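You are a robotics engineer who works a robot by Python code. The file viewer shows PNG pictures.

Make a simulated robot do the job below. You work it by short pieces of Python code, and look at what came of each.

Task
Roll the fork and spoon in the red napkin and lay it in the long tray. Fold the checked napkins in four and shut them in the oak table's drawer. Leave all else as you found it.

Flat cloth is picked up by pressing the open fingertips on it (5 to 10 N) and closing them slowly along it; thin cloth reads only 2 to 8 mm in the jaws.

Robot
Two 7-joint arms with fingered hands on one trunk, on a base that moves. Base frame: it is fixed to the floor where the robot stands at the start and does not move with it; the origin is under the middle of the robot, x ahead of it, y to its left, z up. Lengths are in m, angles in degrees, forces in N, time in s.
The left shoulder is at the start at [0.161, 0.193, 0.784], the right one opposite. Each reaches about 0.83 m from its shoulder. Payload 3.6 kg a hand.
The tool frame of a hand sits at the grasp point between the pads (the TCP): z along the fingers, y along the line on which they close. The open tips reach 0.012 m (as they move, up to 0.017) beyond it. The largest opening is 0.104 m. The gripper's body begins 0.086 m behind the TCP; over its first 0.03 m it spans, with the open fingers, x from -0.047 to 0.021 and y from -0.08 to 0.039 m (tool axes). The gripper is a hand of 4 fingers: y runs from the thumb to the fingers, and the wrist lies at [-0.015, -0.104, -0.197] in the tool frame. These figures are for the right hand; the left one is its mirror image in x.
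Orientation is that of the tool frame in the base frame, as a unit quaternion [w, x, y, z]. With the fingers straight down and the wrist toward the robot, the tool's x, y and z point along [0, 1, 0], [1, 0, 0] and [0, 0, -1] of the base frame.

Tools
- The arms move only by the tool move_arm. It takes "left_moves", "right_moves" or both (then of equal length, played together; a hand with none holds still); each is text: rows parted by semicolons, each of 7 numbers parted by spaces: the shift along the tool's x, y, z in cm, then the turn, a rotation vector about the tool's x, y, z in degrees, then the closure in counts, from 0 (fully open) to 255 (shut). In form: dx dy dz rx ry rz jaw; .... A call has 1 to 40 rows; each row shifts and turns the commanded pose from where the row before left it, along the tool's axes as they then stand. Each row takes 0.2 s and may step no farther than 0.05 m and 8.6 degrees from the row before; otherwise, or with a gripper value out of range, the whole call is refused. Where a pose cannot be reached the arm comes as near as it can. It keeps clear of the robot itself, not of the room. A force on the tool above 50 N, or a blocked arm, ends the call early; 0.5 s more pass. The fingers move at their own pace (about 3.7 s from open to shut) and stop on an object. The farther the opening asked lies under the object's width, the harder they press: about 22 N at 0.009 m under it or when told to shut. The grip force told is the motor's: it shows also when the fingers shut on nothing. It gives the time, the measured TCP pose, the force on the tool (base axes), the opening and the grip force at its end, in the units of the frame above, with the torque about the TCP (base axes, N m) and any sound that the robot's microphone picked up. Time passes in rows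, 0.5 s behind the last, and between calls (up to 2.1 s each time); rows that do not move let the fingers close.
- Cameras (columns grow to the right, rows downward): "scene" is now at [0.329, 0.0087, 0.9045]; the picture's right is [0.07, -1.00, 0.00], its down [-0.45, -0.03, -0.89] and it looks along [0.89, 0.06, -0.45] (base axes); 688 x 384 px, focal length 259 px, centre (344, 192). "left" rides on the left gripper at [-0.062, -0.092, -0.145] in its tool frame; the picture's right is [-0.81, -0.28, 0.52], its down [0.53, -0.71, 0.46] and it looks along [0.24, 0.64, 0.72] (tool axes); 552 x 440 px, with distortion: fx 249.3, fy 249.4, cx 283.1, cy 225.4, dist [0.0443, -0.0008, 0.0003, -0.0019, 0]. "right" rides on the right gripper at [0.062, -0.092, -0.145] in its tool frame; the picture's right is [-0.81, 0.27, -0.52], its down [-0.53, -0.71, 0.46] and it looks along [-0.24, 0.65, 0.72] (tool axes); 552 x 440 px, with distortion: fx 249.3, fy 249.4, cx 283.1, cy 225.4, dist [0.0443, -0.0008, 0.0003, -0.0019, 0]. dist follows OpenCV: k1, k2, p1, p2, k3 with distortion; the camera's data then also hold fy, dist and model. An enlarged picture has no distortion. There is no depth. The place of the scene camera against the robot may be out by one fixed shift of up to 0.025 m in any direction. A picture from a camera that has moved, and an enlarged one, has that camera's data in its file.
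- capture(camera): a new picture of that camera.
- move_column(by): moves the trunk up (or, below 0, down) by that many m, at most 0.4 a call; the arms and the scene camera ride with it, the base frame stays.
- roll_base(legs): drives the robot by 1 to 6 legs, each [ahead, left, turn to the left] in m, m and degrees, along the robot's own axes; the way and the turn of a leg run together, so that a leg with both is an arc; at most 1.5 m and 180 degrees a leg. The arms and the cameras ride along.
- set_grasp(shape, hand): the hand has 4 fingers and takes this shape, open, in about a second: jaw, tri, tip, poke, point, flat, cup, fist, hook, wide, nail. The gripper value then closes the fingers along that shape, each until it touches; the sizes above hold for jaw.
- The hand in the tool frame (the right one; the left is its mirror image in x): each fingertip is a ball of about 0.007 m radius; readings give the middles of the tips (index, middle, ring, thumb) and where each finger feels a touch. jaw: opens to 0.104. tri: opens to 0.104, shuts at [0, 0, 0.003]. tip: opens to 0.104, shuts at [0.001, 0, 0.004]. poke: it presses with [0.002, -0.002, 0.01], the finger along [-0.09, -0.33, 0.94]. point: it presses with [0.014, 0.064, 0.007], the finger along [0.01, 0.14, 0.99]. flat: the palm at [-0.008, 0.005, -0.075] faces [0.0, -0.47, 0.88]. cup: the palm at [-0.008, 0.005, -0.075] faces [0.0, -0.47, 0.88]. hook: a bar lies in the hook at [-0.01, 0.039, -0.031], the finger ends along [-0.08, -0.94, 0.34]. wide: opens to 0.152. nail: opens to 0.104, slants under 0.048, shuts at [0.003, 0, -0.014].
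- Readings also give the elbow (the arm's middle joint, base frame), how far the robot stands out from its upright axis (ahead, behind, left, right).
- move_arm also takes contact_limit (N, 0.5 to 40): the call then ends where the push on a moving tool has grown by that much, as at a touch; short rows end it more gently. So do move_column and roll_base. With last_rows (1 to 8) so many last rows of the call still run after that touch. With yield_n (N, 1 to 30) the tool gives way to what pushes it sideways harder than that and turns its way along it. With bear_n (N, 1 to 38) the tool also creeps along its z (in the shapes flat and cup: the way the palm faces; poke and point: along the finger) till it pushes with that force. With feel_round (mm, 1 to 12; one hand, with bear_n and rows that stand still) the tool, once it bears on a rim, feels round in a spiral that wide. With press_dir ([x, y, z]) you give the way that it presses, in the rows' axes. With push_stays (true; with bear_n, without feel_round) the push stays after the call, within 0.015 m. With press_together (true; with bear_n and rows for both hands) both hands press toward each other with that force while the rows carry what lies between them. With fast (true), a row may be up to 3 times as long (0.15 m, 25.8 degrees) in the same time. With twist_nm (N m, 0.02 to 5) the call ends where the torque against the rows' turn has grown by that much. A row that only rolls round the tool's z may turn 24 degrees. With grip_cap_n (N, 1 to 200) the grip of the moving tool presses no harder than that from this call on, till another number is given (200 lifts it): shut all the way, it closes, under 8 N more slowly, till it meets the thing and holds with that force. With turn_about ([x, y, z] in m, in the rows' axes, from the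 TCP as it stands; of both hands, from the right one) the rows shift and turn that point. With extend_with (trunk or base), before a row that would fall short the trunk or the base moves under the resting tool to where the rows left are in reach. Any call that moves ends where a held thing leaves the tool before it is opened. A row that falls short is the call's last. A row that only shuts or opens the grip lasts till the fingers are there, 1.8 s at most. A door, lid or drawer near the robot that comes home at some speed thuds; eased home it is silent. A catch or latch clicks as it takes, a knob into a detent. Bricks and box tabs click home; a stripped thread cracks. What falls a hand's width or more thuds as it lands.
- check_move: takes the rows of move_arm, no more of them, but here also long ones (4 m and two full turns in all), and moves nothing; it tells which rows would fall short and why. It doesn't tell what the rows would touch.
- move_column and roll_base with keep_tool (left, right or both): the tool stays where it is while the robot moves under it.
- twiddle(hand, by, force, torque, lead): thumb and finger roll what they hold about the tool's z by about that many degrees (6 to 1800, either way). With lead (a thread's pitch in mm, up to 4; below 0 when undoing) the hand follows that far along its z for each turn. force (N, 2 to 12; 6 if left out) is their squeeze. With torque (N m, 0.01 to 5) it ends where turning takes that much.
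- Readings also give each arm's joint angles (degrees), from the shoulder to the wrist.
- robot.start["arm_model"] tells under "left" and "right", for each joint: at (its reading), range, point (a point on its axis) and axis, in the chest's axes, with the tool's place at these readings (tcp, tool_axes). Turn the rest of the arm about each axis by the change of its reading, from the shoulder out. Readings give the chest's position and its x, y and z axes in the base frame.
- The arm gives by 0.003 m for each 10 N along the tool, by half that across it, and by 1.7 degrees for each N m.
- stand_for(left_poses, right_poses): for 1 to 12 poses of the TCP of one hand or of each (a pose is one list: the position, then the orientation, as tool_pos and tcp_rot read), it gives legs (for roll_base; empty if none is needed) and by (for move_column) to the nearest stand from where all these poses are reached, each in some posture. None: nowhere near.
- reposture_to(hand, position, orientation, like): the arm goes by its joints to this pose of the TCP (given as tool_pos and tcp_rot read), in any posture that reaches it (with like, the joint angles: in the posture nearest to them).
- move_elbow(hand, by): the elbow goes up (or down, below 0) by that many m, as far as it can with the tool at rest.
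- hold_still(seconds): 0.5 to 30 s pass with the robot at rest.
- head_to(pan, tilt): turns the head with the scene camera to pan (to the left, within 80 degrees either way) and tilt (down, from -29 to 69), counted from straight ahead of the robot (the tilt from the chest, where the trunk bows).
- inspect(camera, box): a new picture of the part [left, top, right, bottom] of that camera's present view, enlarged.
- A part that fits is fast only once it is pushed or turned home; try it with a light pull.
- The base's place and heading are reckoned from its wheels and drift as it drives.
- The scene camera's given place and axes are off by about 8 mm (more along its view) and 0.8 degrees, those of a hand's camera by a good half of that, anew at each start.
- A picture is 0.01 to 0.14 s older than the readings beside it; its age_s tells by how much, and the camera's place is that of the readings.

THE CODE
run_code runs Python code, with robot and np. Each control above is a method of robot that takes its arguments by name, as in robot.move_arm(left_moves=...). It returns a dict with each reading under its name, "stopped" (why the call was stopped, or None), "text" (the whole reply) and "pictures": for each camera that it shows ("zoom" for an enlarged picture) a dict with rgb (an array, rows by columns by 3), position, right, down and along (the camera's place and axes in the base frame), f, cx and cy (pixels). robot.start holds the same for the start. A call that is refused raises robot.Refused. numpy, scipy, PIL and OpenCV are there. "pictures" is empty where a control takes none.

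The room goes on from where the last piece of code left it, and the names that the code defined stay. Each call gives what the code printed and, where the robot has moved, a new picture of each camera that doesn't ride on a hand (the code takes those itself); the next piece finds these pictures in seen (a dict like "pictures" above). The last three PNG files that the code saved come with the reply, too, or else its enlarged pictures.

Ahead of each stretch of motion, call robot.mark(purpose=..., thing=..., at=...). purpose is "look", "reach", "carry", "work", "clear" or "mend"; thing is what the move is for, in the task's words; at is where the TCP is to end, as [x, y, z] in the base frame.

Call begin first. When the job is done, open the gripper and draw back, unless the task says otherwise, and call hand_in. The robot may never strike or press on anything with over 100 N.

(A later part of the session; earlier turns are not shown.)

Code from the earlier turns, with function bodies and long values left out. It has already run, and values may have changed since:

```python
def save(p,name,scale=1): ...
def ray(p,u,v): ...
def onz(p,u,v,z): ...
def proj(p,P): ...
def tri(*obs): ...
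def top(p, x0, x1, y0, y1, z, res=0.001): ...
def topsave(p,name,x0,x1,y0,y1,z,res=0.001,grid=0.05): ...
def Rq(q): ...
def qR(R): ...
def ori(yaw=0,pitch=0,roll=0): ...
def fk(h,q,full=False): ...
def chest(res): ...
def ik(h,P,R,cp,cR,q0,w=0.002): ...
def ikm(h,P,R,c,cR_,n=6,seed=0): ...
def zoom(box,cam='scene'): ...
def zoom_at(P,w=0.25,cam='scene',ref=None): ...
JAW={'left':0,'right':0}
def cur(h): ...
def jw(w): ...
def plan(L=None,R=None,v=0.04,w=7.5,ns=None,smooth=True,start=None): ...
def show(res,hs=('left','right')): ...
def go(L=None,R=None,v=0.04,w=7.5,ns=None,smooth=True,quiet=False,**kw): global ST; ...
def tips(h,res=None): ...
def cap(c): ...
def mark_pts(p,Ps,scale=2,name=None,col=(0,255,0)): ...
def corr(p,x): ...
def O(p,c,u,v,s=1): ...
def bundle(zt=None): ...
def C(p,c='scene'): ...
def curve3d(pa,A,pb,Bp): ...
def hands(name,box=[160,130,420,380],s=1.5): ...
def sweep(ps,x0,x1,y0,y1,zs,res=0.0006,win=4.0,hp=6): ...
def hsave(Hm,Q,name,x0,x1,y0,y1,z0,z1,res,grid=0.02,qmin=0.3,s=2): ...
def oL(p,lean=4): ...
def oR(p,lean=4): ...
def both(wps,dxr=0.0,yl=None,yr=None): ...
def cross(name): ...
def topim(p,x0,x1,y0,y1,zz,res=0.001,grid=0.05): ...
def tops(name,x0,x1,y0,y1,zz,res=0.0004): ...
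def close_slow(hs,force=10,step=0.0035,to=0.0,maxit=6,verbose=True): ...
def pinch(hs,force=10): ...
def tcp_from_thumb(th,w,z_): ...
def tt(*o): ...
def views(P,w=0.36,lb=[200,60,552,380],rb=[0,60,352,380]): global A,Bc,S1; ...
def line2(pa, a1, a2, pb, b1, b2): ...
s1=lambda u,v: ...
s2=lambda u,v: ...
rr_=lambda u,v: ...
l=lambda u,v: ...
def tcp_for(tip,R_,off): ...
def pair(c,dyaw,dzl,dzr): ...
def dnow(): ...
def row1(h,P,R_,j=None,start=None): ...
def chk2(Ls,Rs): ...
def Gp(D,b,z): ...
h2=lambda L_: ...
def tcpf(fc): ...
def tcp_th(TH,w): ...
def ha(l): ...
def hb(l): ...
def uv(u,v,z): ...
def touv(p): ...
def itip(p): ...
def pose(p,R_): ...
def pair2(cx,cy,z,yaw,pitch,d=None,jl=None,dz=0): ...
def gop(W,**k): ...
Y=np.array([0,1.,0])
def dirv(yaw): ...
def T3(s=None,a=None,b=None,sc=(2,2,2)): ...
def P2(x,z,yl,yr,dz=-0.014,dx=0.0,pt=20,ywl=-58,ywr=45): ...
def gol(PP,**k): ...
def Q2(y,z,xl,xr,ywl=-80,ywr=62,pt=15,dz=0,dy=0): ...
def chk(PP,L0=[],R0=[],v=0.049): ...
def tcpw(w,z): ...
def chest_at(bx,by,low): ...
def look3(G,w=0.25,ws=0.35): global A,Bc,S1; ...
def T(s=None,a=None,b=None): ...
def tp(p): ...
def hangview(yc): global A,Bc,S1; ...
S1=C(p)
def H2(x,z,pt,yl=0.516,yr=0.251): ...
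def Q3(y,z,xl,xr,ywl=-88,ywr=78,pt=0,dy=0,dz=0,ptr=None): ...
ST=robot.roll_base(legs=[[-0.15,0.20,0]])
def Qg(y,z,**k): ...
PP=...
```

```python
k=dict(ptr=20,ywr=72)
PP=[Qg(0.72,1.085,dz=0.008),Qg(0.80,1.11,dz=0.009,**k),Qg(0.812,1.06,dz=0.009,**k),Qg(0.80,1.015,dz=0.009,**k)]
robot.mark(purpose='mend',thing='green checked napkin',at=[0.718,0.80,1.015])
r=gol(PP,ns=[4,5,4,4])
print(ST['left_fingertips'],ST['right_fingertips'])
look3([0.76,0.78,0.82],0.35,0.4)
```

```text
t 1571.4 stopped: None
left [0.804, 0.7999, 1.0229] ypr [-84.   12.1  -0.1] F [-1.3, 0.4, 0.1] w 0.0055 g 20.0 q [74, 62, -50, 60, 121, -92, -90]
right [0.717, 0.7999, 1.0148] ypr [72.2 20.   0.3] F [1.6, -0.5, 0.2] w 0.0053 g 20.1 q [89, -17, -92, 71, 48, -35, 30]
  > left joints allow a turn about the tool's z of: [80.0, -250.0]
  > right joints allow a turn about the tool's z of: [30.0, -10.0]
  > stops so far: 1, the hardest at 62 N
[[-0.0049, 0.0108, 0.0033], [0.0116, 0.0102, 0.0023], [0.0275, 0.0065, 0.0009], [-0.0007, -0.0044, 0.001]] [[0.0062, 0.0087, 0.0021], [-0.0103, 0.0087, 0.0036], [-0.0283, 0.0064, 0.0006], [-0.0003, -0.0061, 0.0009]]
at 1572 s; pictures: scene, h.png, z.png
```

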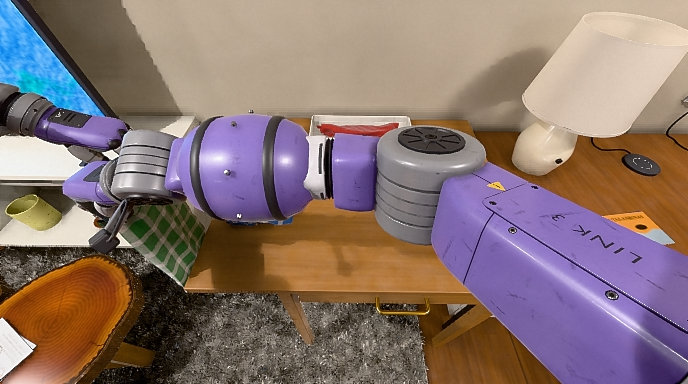

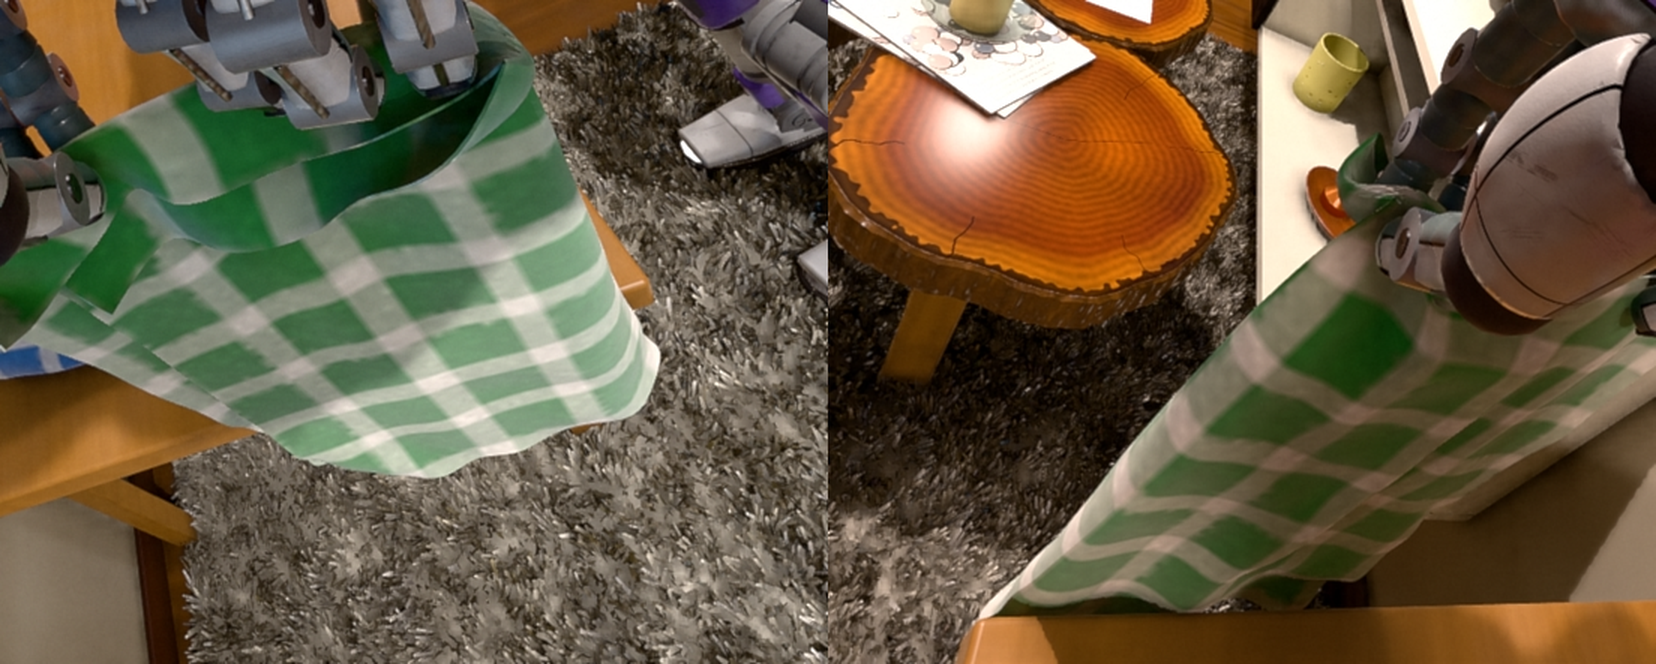

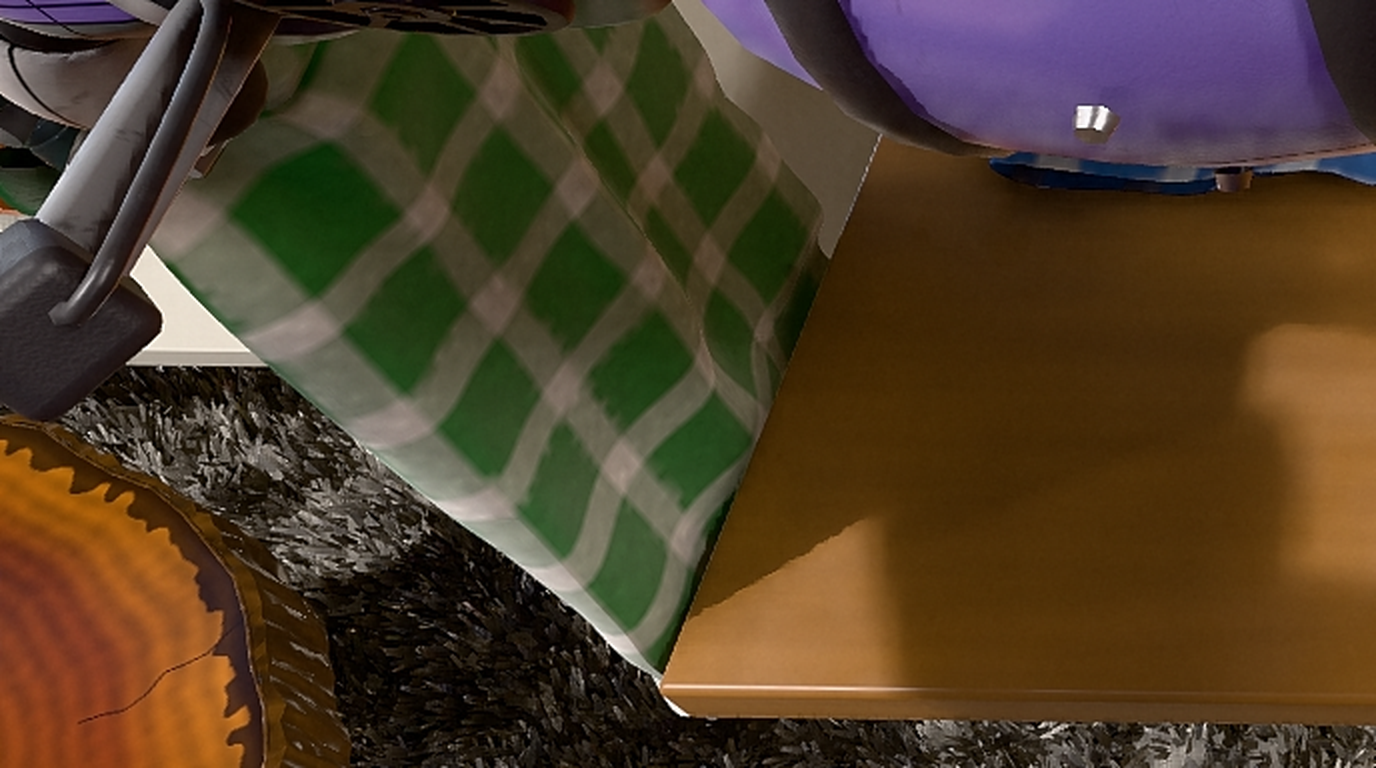

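```python
robot.mark(purpose='work',thing='green checked napkin',at=[0.72,0.62,0.985])
k=dict(xl=0.815,xr=0.729)
PP=[Qg(0.785,1.012,dz=0.009,ptr=19,**k),Qg(0.70,1.003,dz=0.008,ptr=15,**k),Qg(0.625,0.985,dz=0.006,xl=0.808,xr=0.722)]
r=gol(PP,ns=[3,6,5])
print(ST['left_fingertips'],ST['right_fingertips'])
look3([0.76,0.70,0.82],0.35,0.4)
```

```text
t 1575.8 stopped: None
left [0.809, 0.6248, 0.9918] ypr [-83.9  12.1   0. ] F [-0.6, 0.3, -0.1] w 0.0055 g 20.3 q [69, 56, -56, 87, 115, -68, -69]
right [0.7225, 0.6244, 0.9856] ypr [71.8 12.1  0.1] F [1.2, -0.4, 0.1] w 0.0053 g 19.5 q [90, 12, -94, 102, 50, -42, 31]
  > left joints allow a turn about the tool's z of: [120.0, -210.0]
  > right joints allow a turn about the tool's z of: [130.0, -20.0]
  > stops so far: 1, the hardest at 62 N
[[-0.0049, 0.0108, 0.0033], [0.0116, 0.0102, 0.0023], [0.0275, 0.0065, 0.0009], [-0.0007, -0.0044, 0.001]] [[0.0062, 0.0087, 0.0021], [-0.0103, 0.0087, 0.0036], [-0.0283, 0.0064, 0.0006], [-0.0012, -0.0049, 0.001]]
at 1576 s; pictures: scene, h.png, z.png
```

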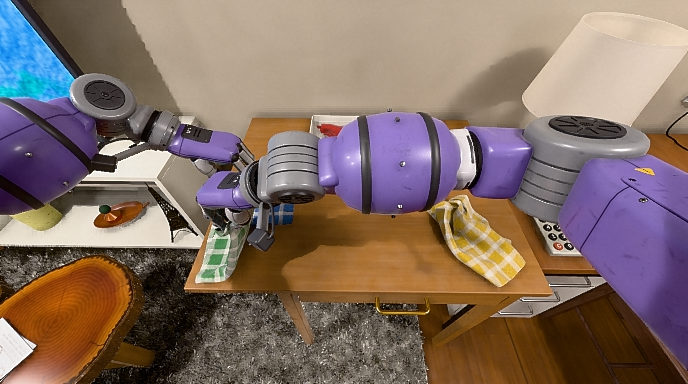

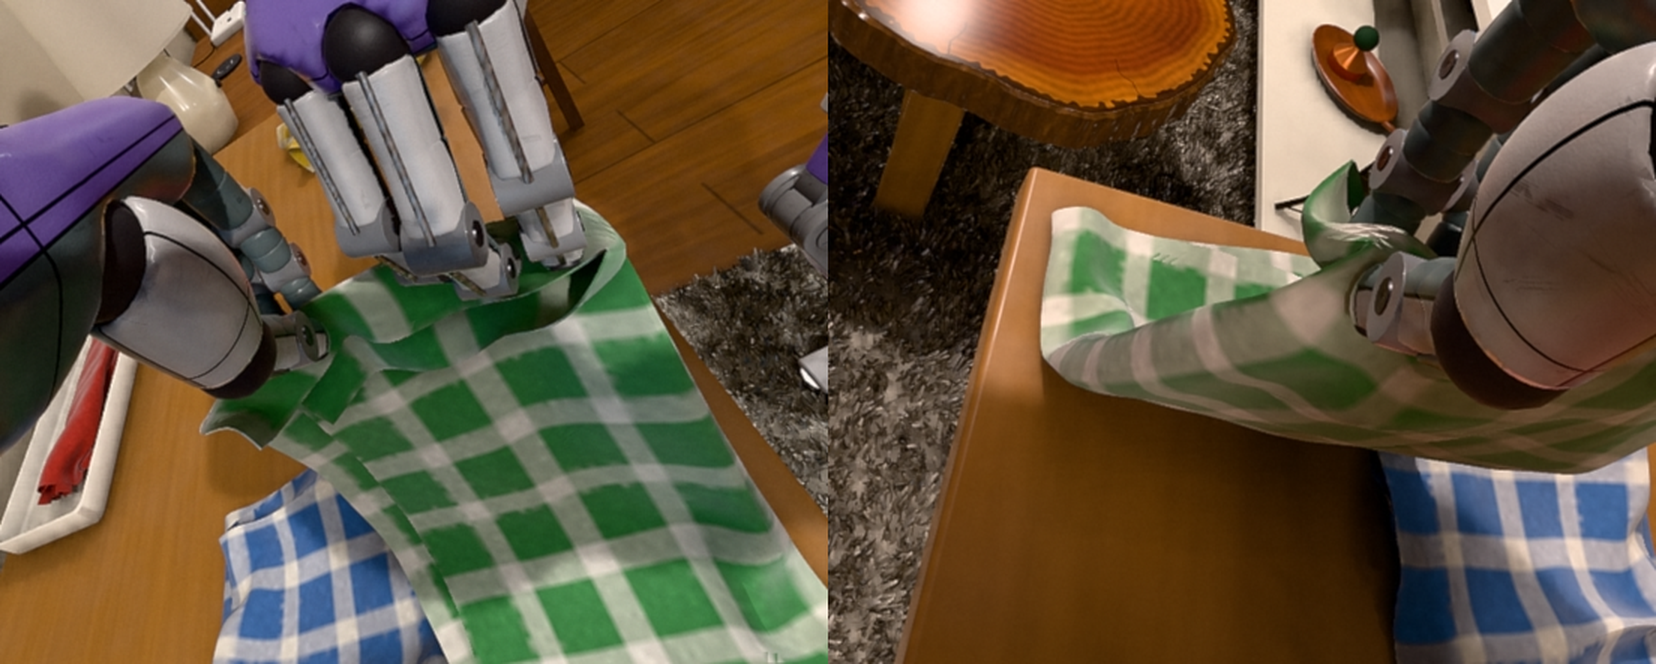

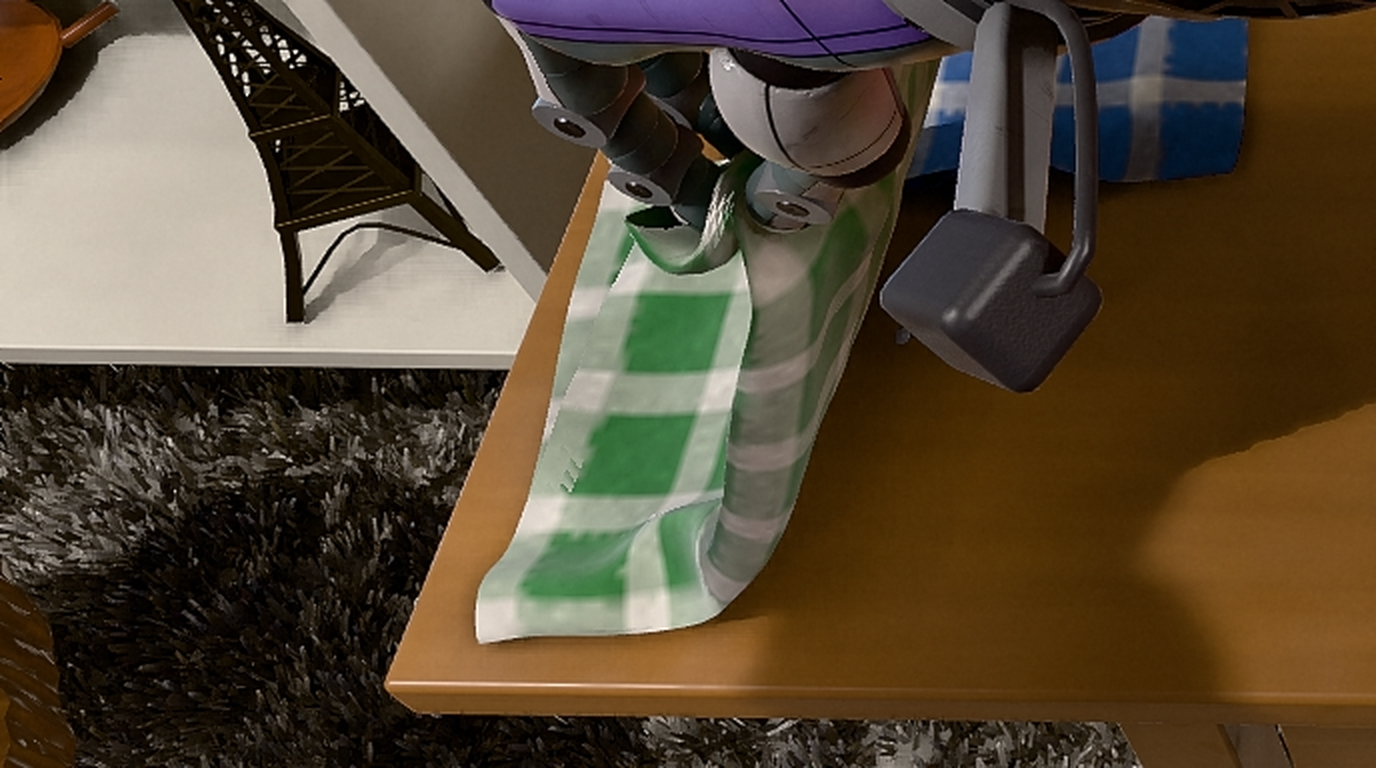

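```python
robot.mark(purpose='work',thing='green checked napkin',at=[0.716,0.555,0.935])
k=dict(xl=0.802,xr=0.716)
PP=[Qg(0.585,0.96,dz=0.004,**k),Qg(0.555,0.935,dz=0.002,**k)]
r=gol(PP,ns=[3,3])
print(ST['left_fingertips'],ST['right_fingertips'])
look3([0.76,0.66,0.82],0.35,0.4)
topsave(S1,'t.png',0.64,0.92,0.5,0.8,0.804,res=0.0004,grid=0.02)
```

```text
t 1577.6 stopped: None
left [0.8016, 0.5548, 0.9373] ypr [-84.   12.1  -0.1] F [0.0, 0.4, 0.5] w 0.0055 g 19.8 q [65, 50, -59, 90, 107, -59, -64]
right [0.7163, 0.5545, 0.9347] ypr [71.8 11.8 -0.1] F [0.6, -0.6, -0.2] w 0.0052 g 19.7 q [86, 23, -98, 109, 45, -36, 29]
  > left joints allow a turn about the tool's z of: [130.0, -200.0]
  > right joints allow a turn about the tool's z of: [100.0, -10.0]
  > stops so far: 1, the hardest at 62 N
[[-0.0049, 0.0108, 0.0033], [0.0116, 0.0102, 0.0023], [0.0275, 0.0065, 0.0009], [-0.0007, -0.0044, 0.001]] [[0.0073, 0.0076, 0.0033], [-0.0103, 0.0087, 0.0036], [-0.0286, 0.0046, -0.0005], [0.0004, -0.0049, 0.0002]]
at 1578 s; pictures: scene, h.png, z.png, t.png
```

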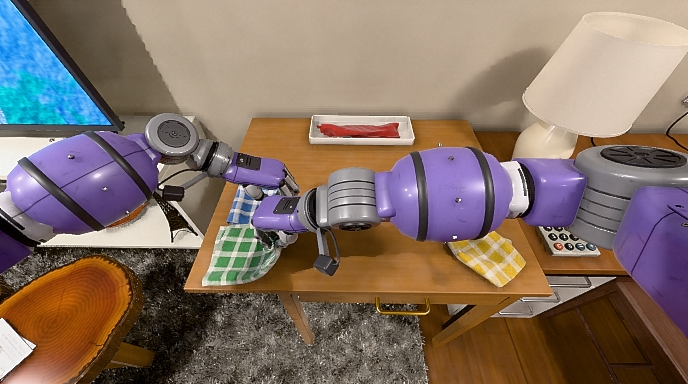

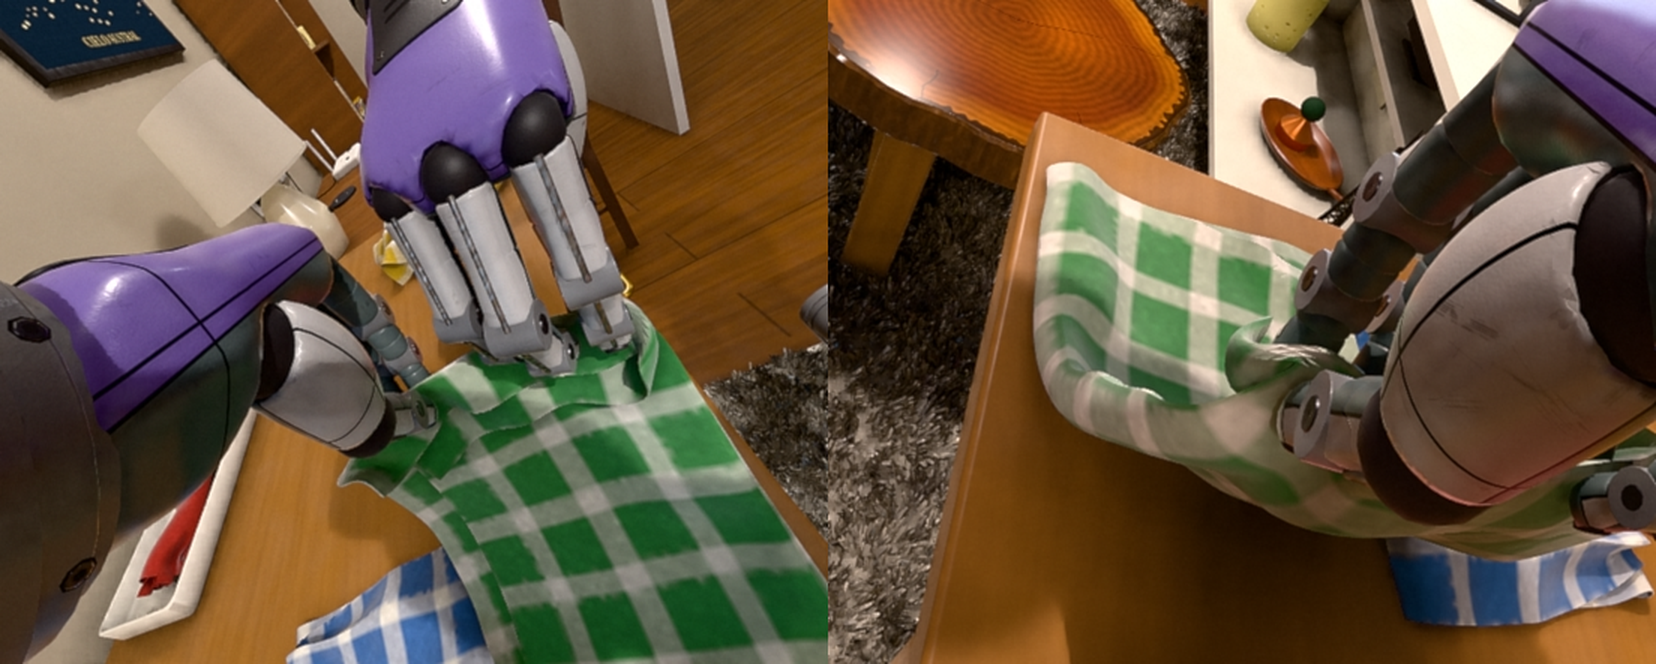

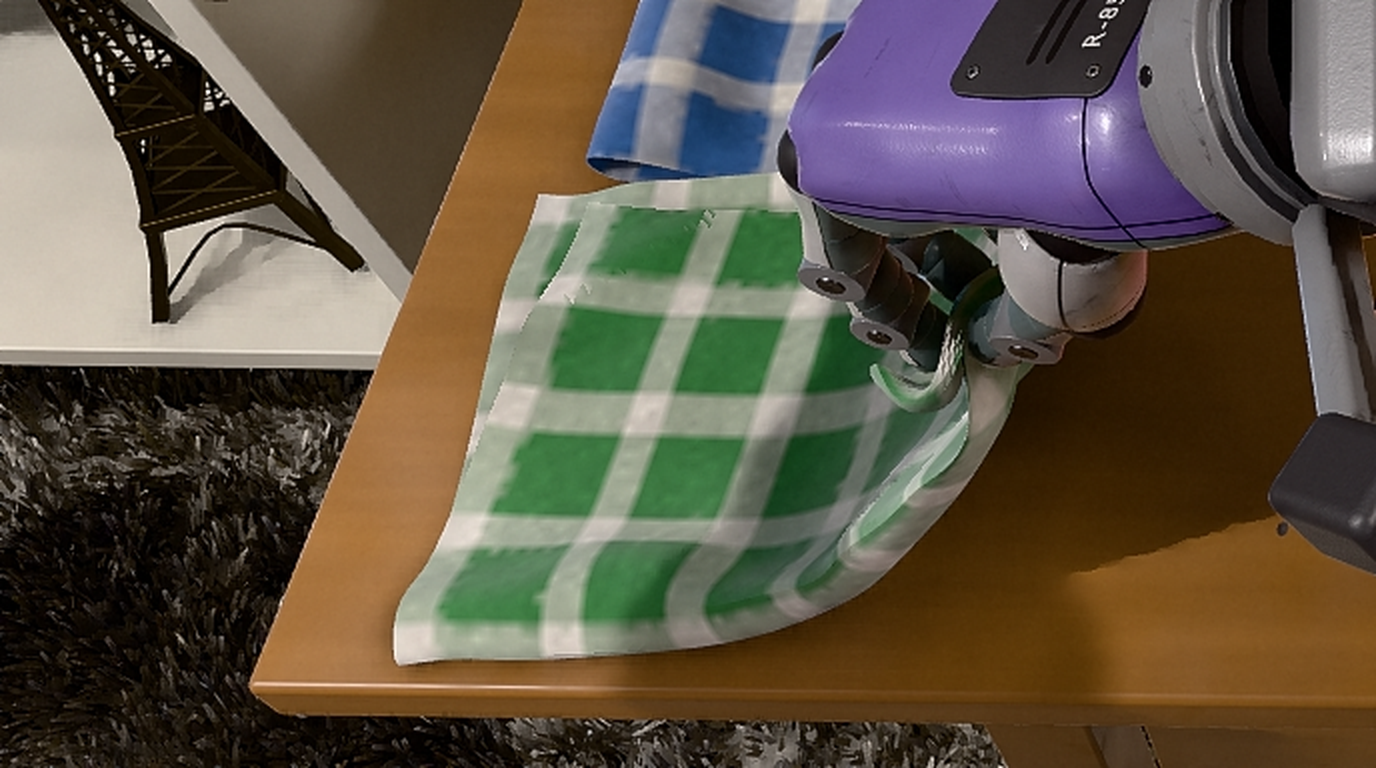

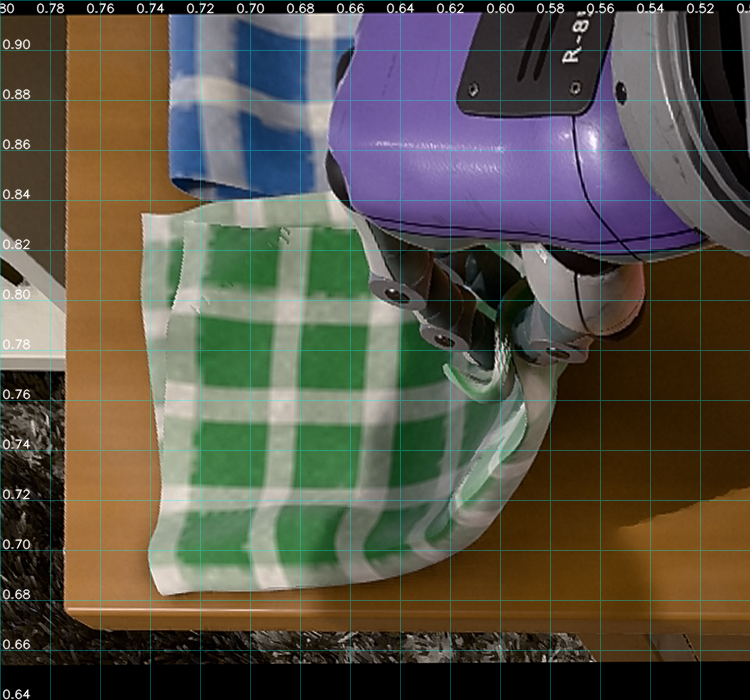

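```python
robot.mark(purpose='work',thing='green checked napkin',at=[0.714,0.668,0.845])
k=dict(xl=0.80,xr=0.714)
PP=[Qg(0.56,0.918,**k),Qg(0.60,0.905,**k),Qg(0.645,0.872,pt=8,ywl=-87,ywr=76,**k),Qg(0.668,0.842,pt=4,ywl=-88,ywr=79,**k)]
r=gol(PP,ns=[2,3,4,3])
print(ST['left_fingertips'],ST['right_fingertips'])
look3([0.76,0.66,0.82],0.3,0.35)
topsave(S1,'t.png',0.64,0.92,0.5,0.8,0.806,res=0.0004,grid=0.02)
```

```text
t 1580.6 stopped: None
left [0.8006, 0.6686, 0.8421] ypr [-88.1   3.7   0.1] F [0.0, 0.0, 0.6] w 0.0055 g 20.3 q [61, 49, -60, 69, 108, -67, -88]
right [0.7135, 0.6681, 0.8423] ypr [79.3  4.1  0. ] F [0.5, -0.7, -0.2] w 0.005 g 20.0 q [81, -5, -104, 72, 63, -31, 8]
  > left joints allow a turn about the tool's z of: [100.0, -50.0]
  > right joints allow a turn about the tool's z of: [90.0, 0.0]
  > stops so far: 1, the hardest at 62 N
[[-0.0049, 0.0108, 0.0033], [0.0116, 0.0102, 0.0023], [0.0275, 0.0065, 0.0009], [-0.0007, -0.0044, 0.001]] [[0.0073, 0.0076, 0.0033], [-0.0103, 0.0087, 0.0036], [-0.0286, 0.0046, -0.0005], [0.0004, -0.0049, 0.0002]]
at 1581 s; pictures: scene, h.png, z.png, t.png
```

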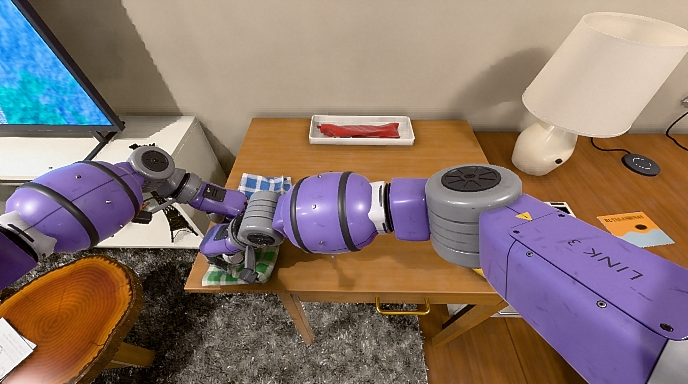

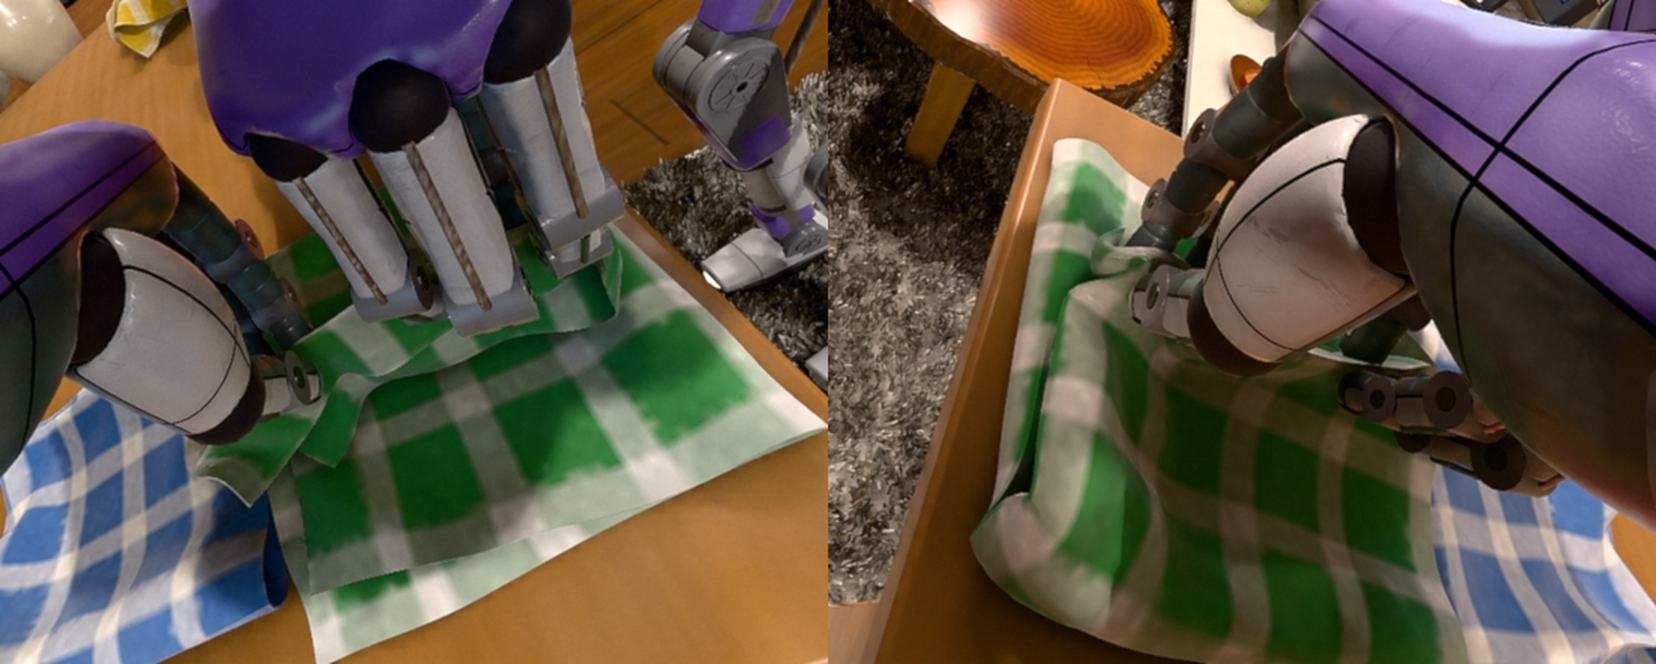

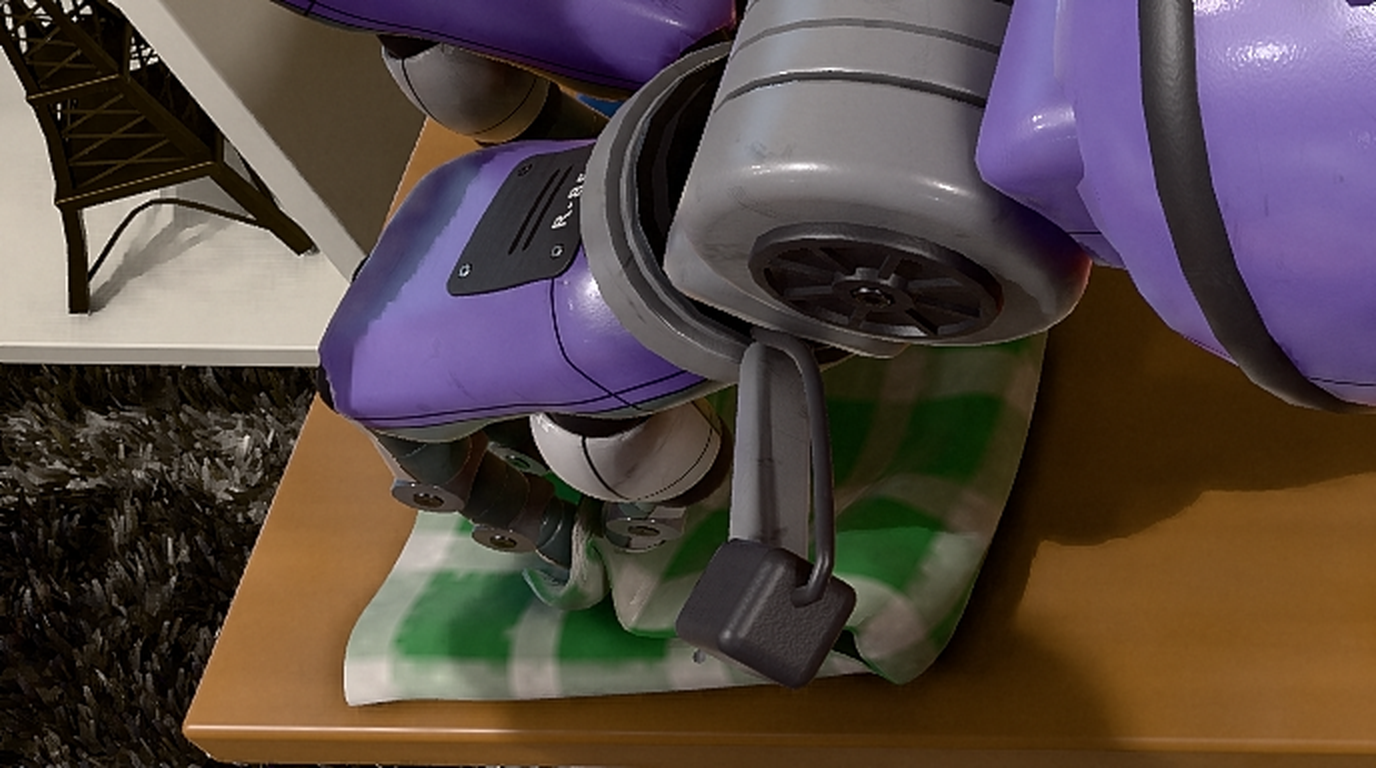

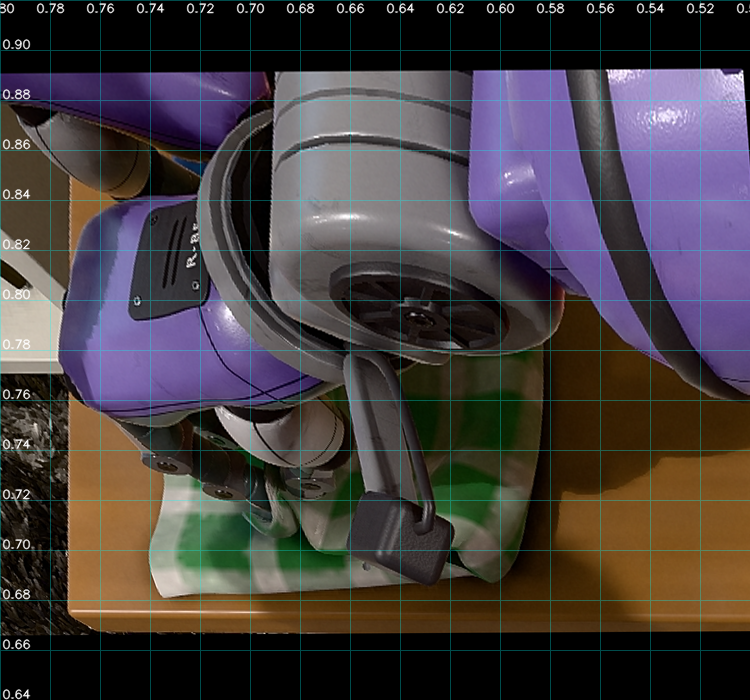

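```python
robot.mark(purpose='work',thing='green checked napkin',at=[0.72,0.708,0.817])
k=dict(xl=0.797,xr=0.711)
r=gol([Qg(0.668,0.8195,pt=0,ptr=1.5,ywl=-90,ywr=82,**k)],ns=[4])
r=go(L=[(None,None)],R=[(None,None)],ns=[4],bear_n=3,quiet=True)
show(r,['left','right'])
pl,rl=cur('left'); pr,rr=cur('right')
wl,wr=ST['left_gripper_width'],ST['right_gripper_width']
JAW['left']=jw(wl); JAW['right']=jw(wr)
W=0.078
r=go(L=[(pl+Y*(W-wl)/2,None,jw(W))],R=[(pr+dirv(82)*(W-wr)/2,None,jw(W))],ns=[20],bear_n=3,smooth=False)
print(tips('left'),tips('right'))
look3([0.76,0.68,0.81],0.3,0.35)
```

```text
t 1581.9 stopped: None
left [0.797, 0.6673, 0.8193] ypr [-90.1   0.1   0.1] F [-0.1, 0.5, 2.8] w 0.0055 g 19.8 q [62, 47, -62, 67, 105, -66, -88]
right [0.7109, 0.6682, 0.8197] ypr [82.1  1.4 -0.2] F [1.1, -0.7, 1.0] w 0.005 g 20.4 q [75, -7, -99, 66, 65, -36, -4]
  > left joints allow a turn about the tool's z of: [100.0, -50.0]
  > right joints allow a turn about the tool's z of: [80.0, -40.0]
  > stops so far: 1, the hardest at 62 N
t 1582.9 stopped: None
left [0.797, 0.6675, 0.8192] ypr [-90.1   0.1   0.1] F [0.2, 0.2, 2.3] w 0.0055 g 19.9 q [61, 47, -62, 67, 105, -66, -88]
right [0.7116, 0.668, 0.8181] ypr [82.1  1.4 -0.2] F [0.8, -0.7, 1.4] w 0.005 g 20.2 q [75, -7, -99, 65, 65, -35, -5]
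  > left_mean force: [0.0, 0.28, 2.08]
  > right_mean force: [0.87, -0.68, 1.08]
  > left joints allow a turn about the tool's z of: [100.0, -50.0]
  > right joints allow a turn about the tool's z of: [80.0, -40.0]
  > stops so far: 1, the hardest at 62 N
t 1587.4 stopped: None
left [0.7969, 0.7032, 0.8134] ypr [-90.1   0.3   0.2] F [0.9, 0.3, 2.1] w 0.0806 g 0.0 q [61, 47, -60, 61, 106, -69, -95]
right [0.716, 0.7042, 0.8128] ypr [82.1  1.2 -0.3] F [-0.3, -0.6, 3.2] w 0.0804 g 0.0 q [73, -16, -97, 52, 71, -35, -13]
  > left joints allow a turn about the tool's z of: [90.0, -50.0]
  > right joints allow a turn about the tool's z of: [0.0, 0.0]
  > stops so far: 1, the hardest at 62 N
[[0.7901 0.6567 0.8101]
 [0.8081 0.6534 0.8094]
 [0.8244 0.6569 0.8136]
 [0.7969 0.751  0.8095]] [[0.7171 0.7512 0.81  ]
 [0.7336 0.7485 0.8098]
 [0.7503 0.7467 0.8138]
 [0.7081 0.6536 0.8093]]
at 1588 s; pictures: scene, h.png, z.png
```

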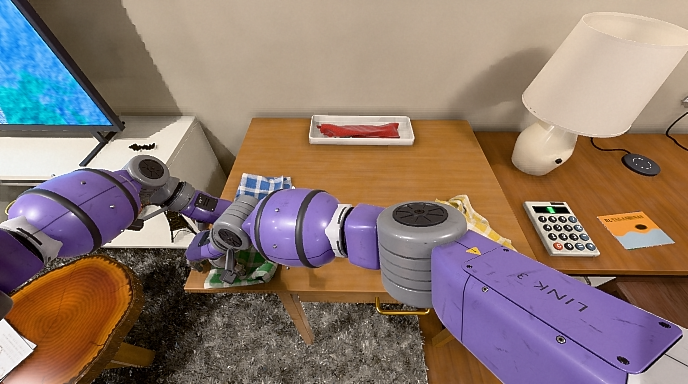

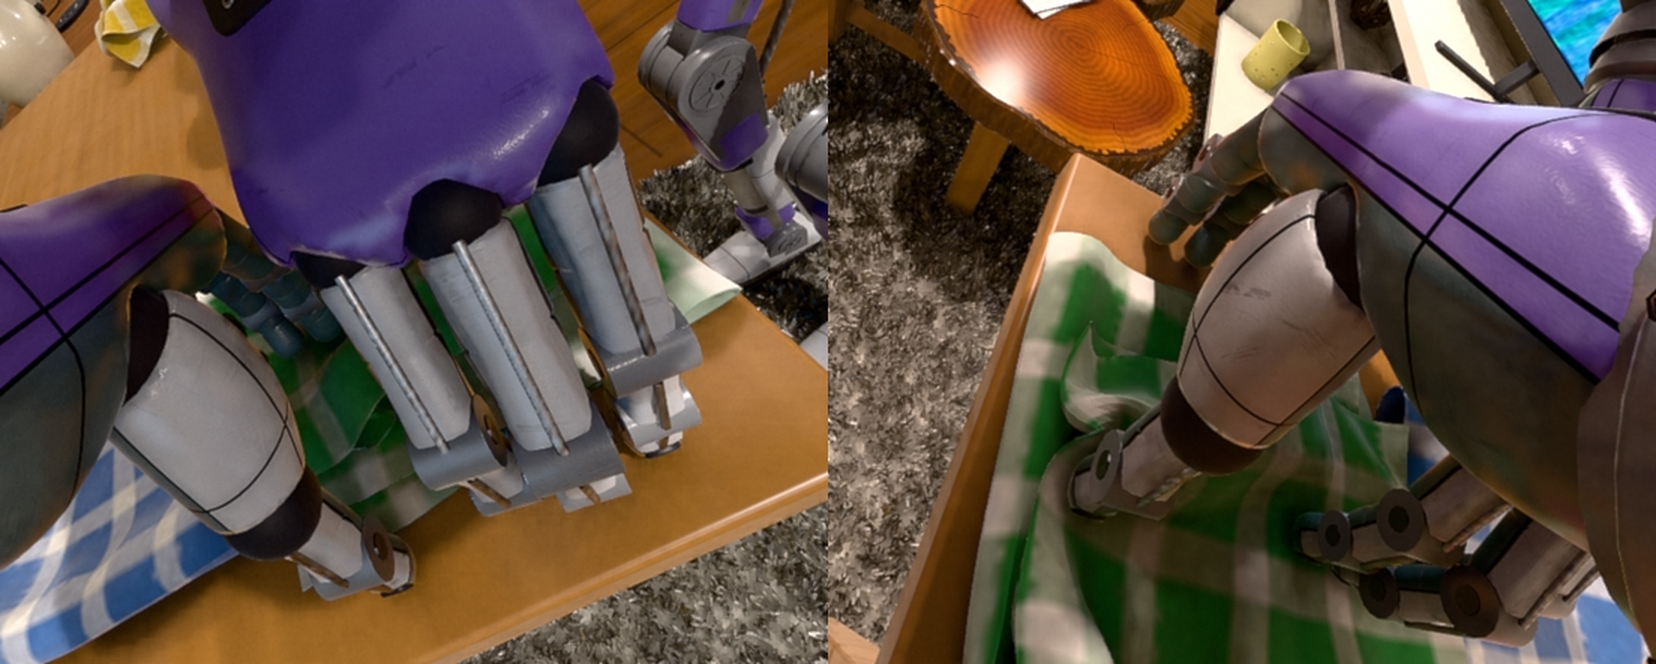

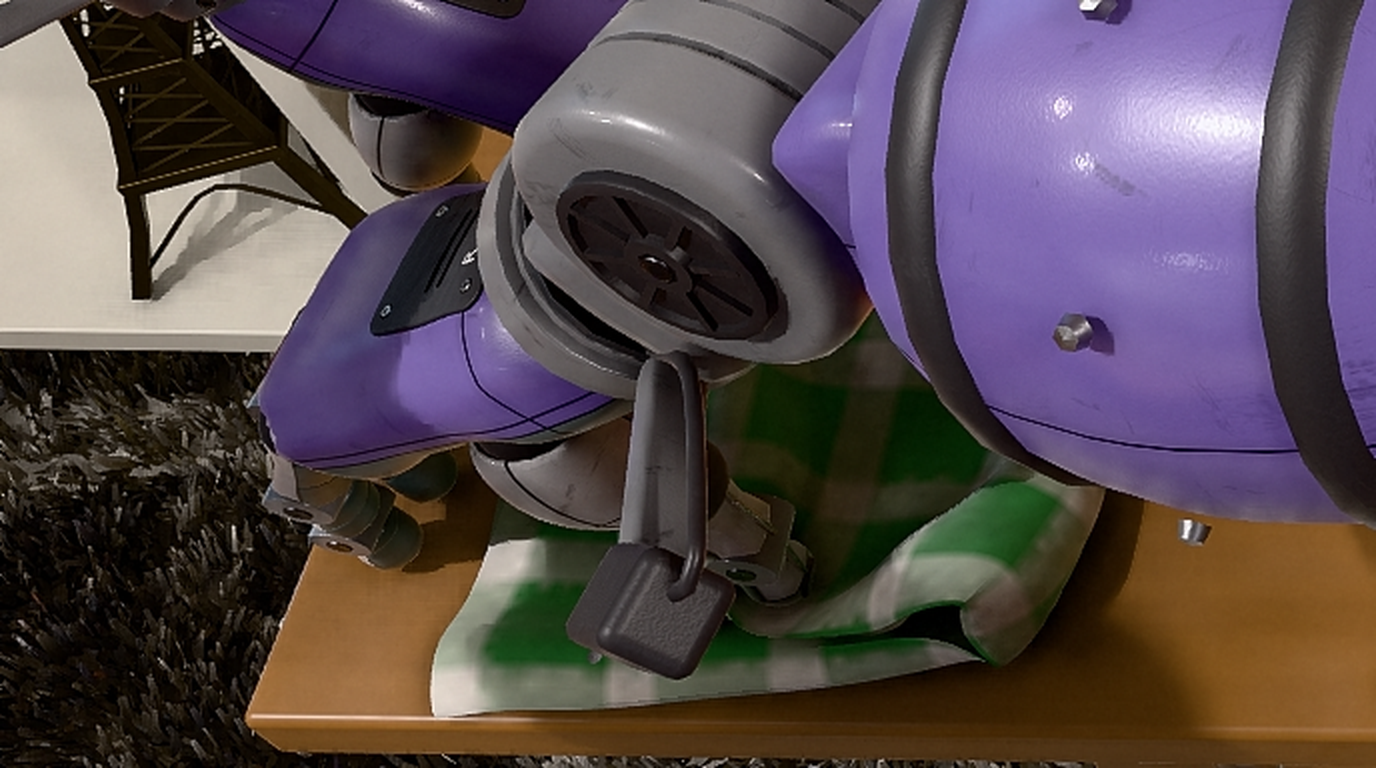

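```python
robot.mark(purpose='clear',thing='green checked napkin',at=[0.715,0.61,0.90])
r=gol([(([0.797,0.704,0.845],None,None),([0.716,0.702,0.845],None,None)),(([0.83,0.76,0.95],ori(-70,8),jw(0.05)),([0.715,0.56,0.92],ori(72,8),jw(0.03)))],ns=[3,5])
look3([0.76,0.66,0.81],0.3,0.35)
topsave(S1,'t.png',0.64,0.92,0.5,0.8,0.808,res=0.0004,grid=0.02)
```

```text
t 1589.8 stopped: None
left [0.8308, 0.7606, 0.9492] ypr [-69.9   8.   -0.1] F [0.6, 0.2, 0.5] w 0.0477 g 0.0 q [64, 60, -50, 69, 115, -70, -77]
right [0.7153, 0.5598, 0.9188] ypr [71.8  8.3  0.3] F [0.0, -0.6, -0.3] w 0.0321 g 0.0 q [76, 21, -88, 105, 48, -45, 18]
  > left joints allow a turn about the tool's z of: [100.0, -230.0]
  > right joints allow a turn about the tool's z of: [100.0, -180.0]
  > stops so far: 1, the hardest at 62 N
at 1590 s; pictures: scene, h.png, z.png, t.png
```

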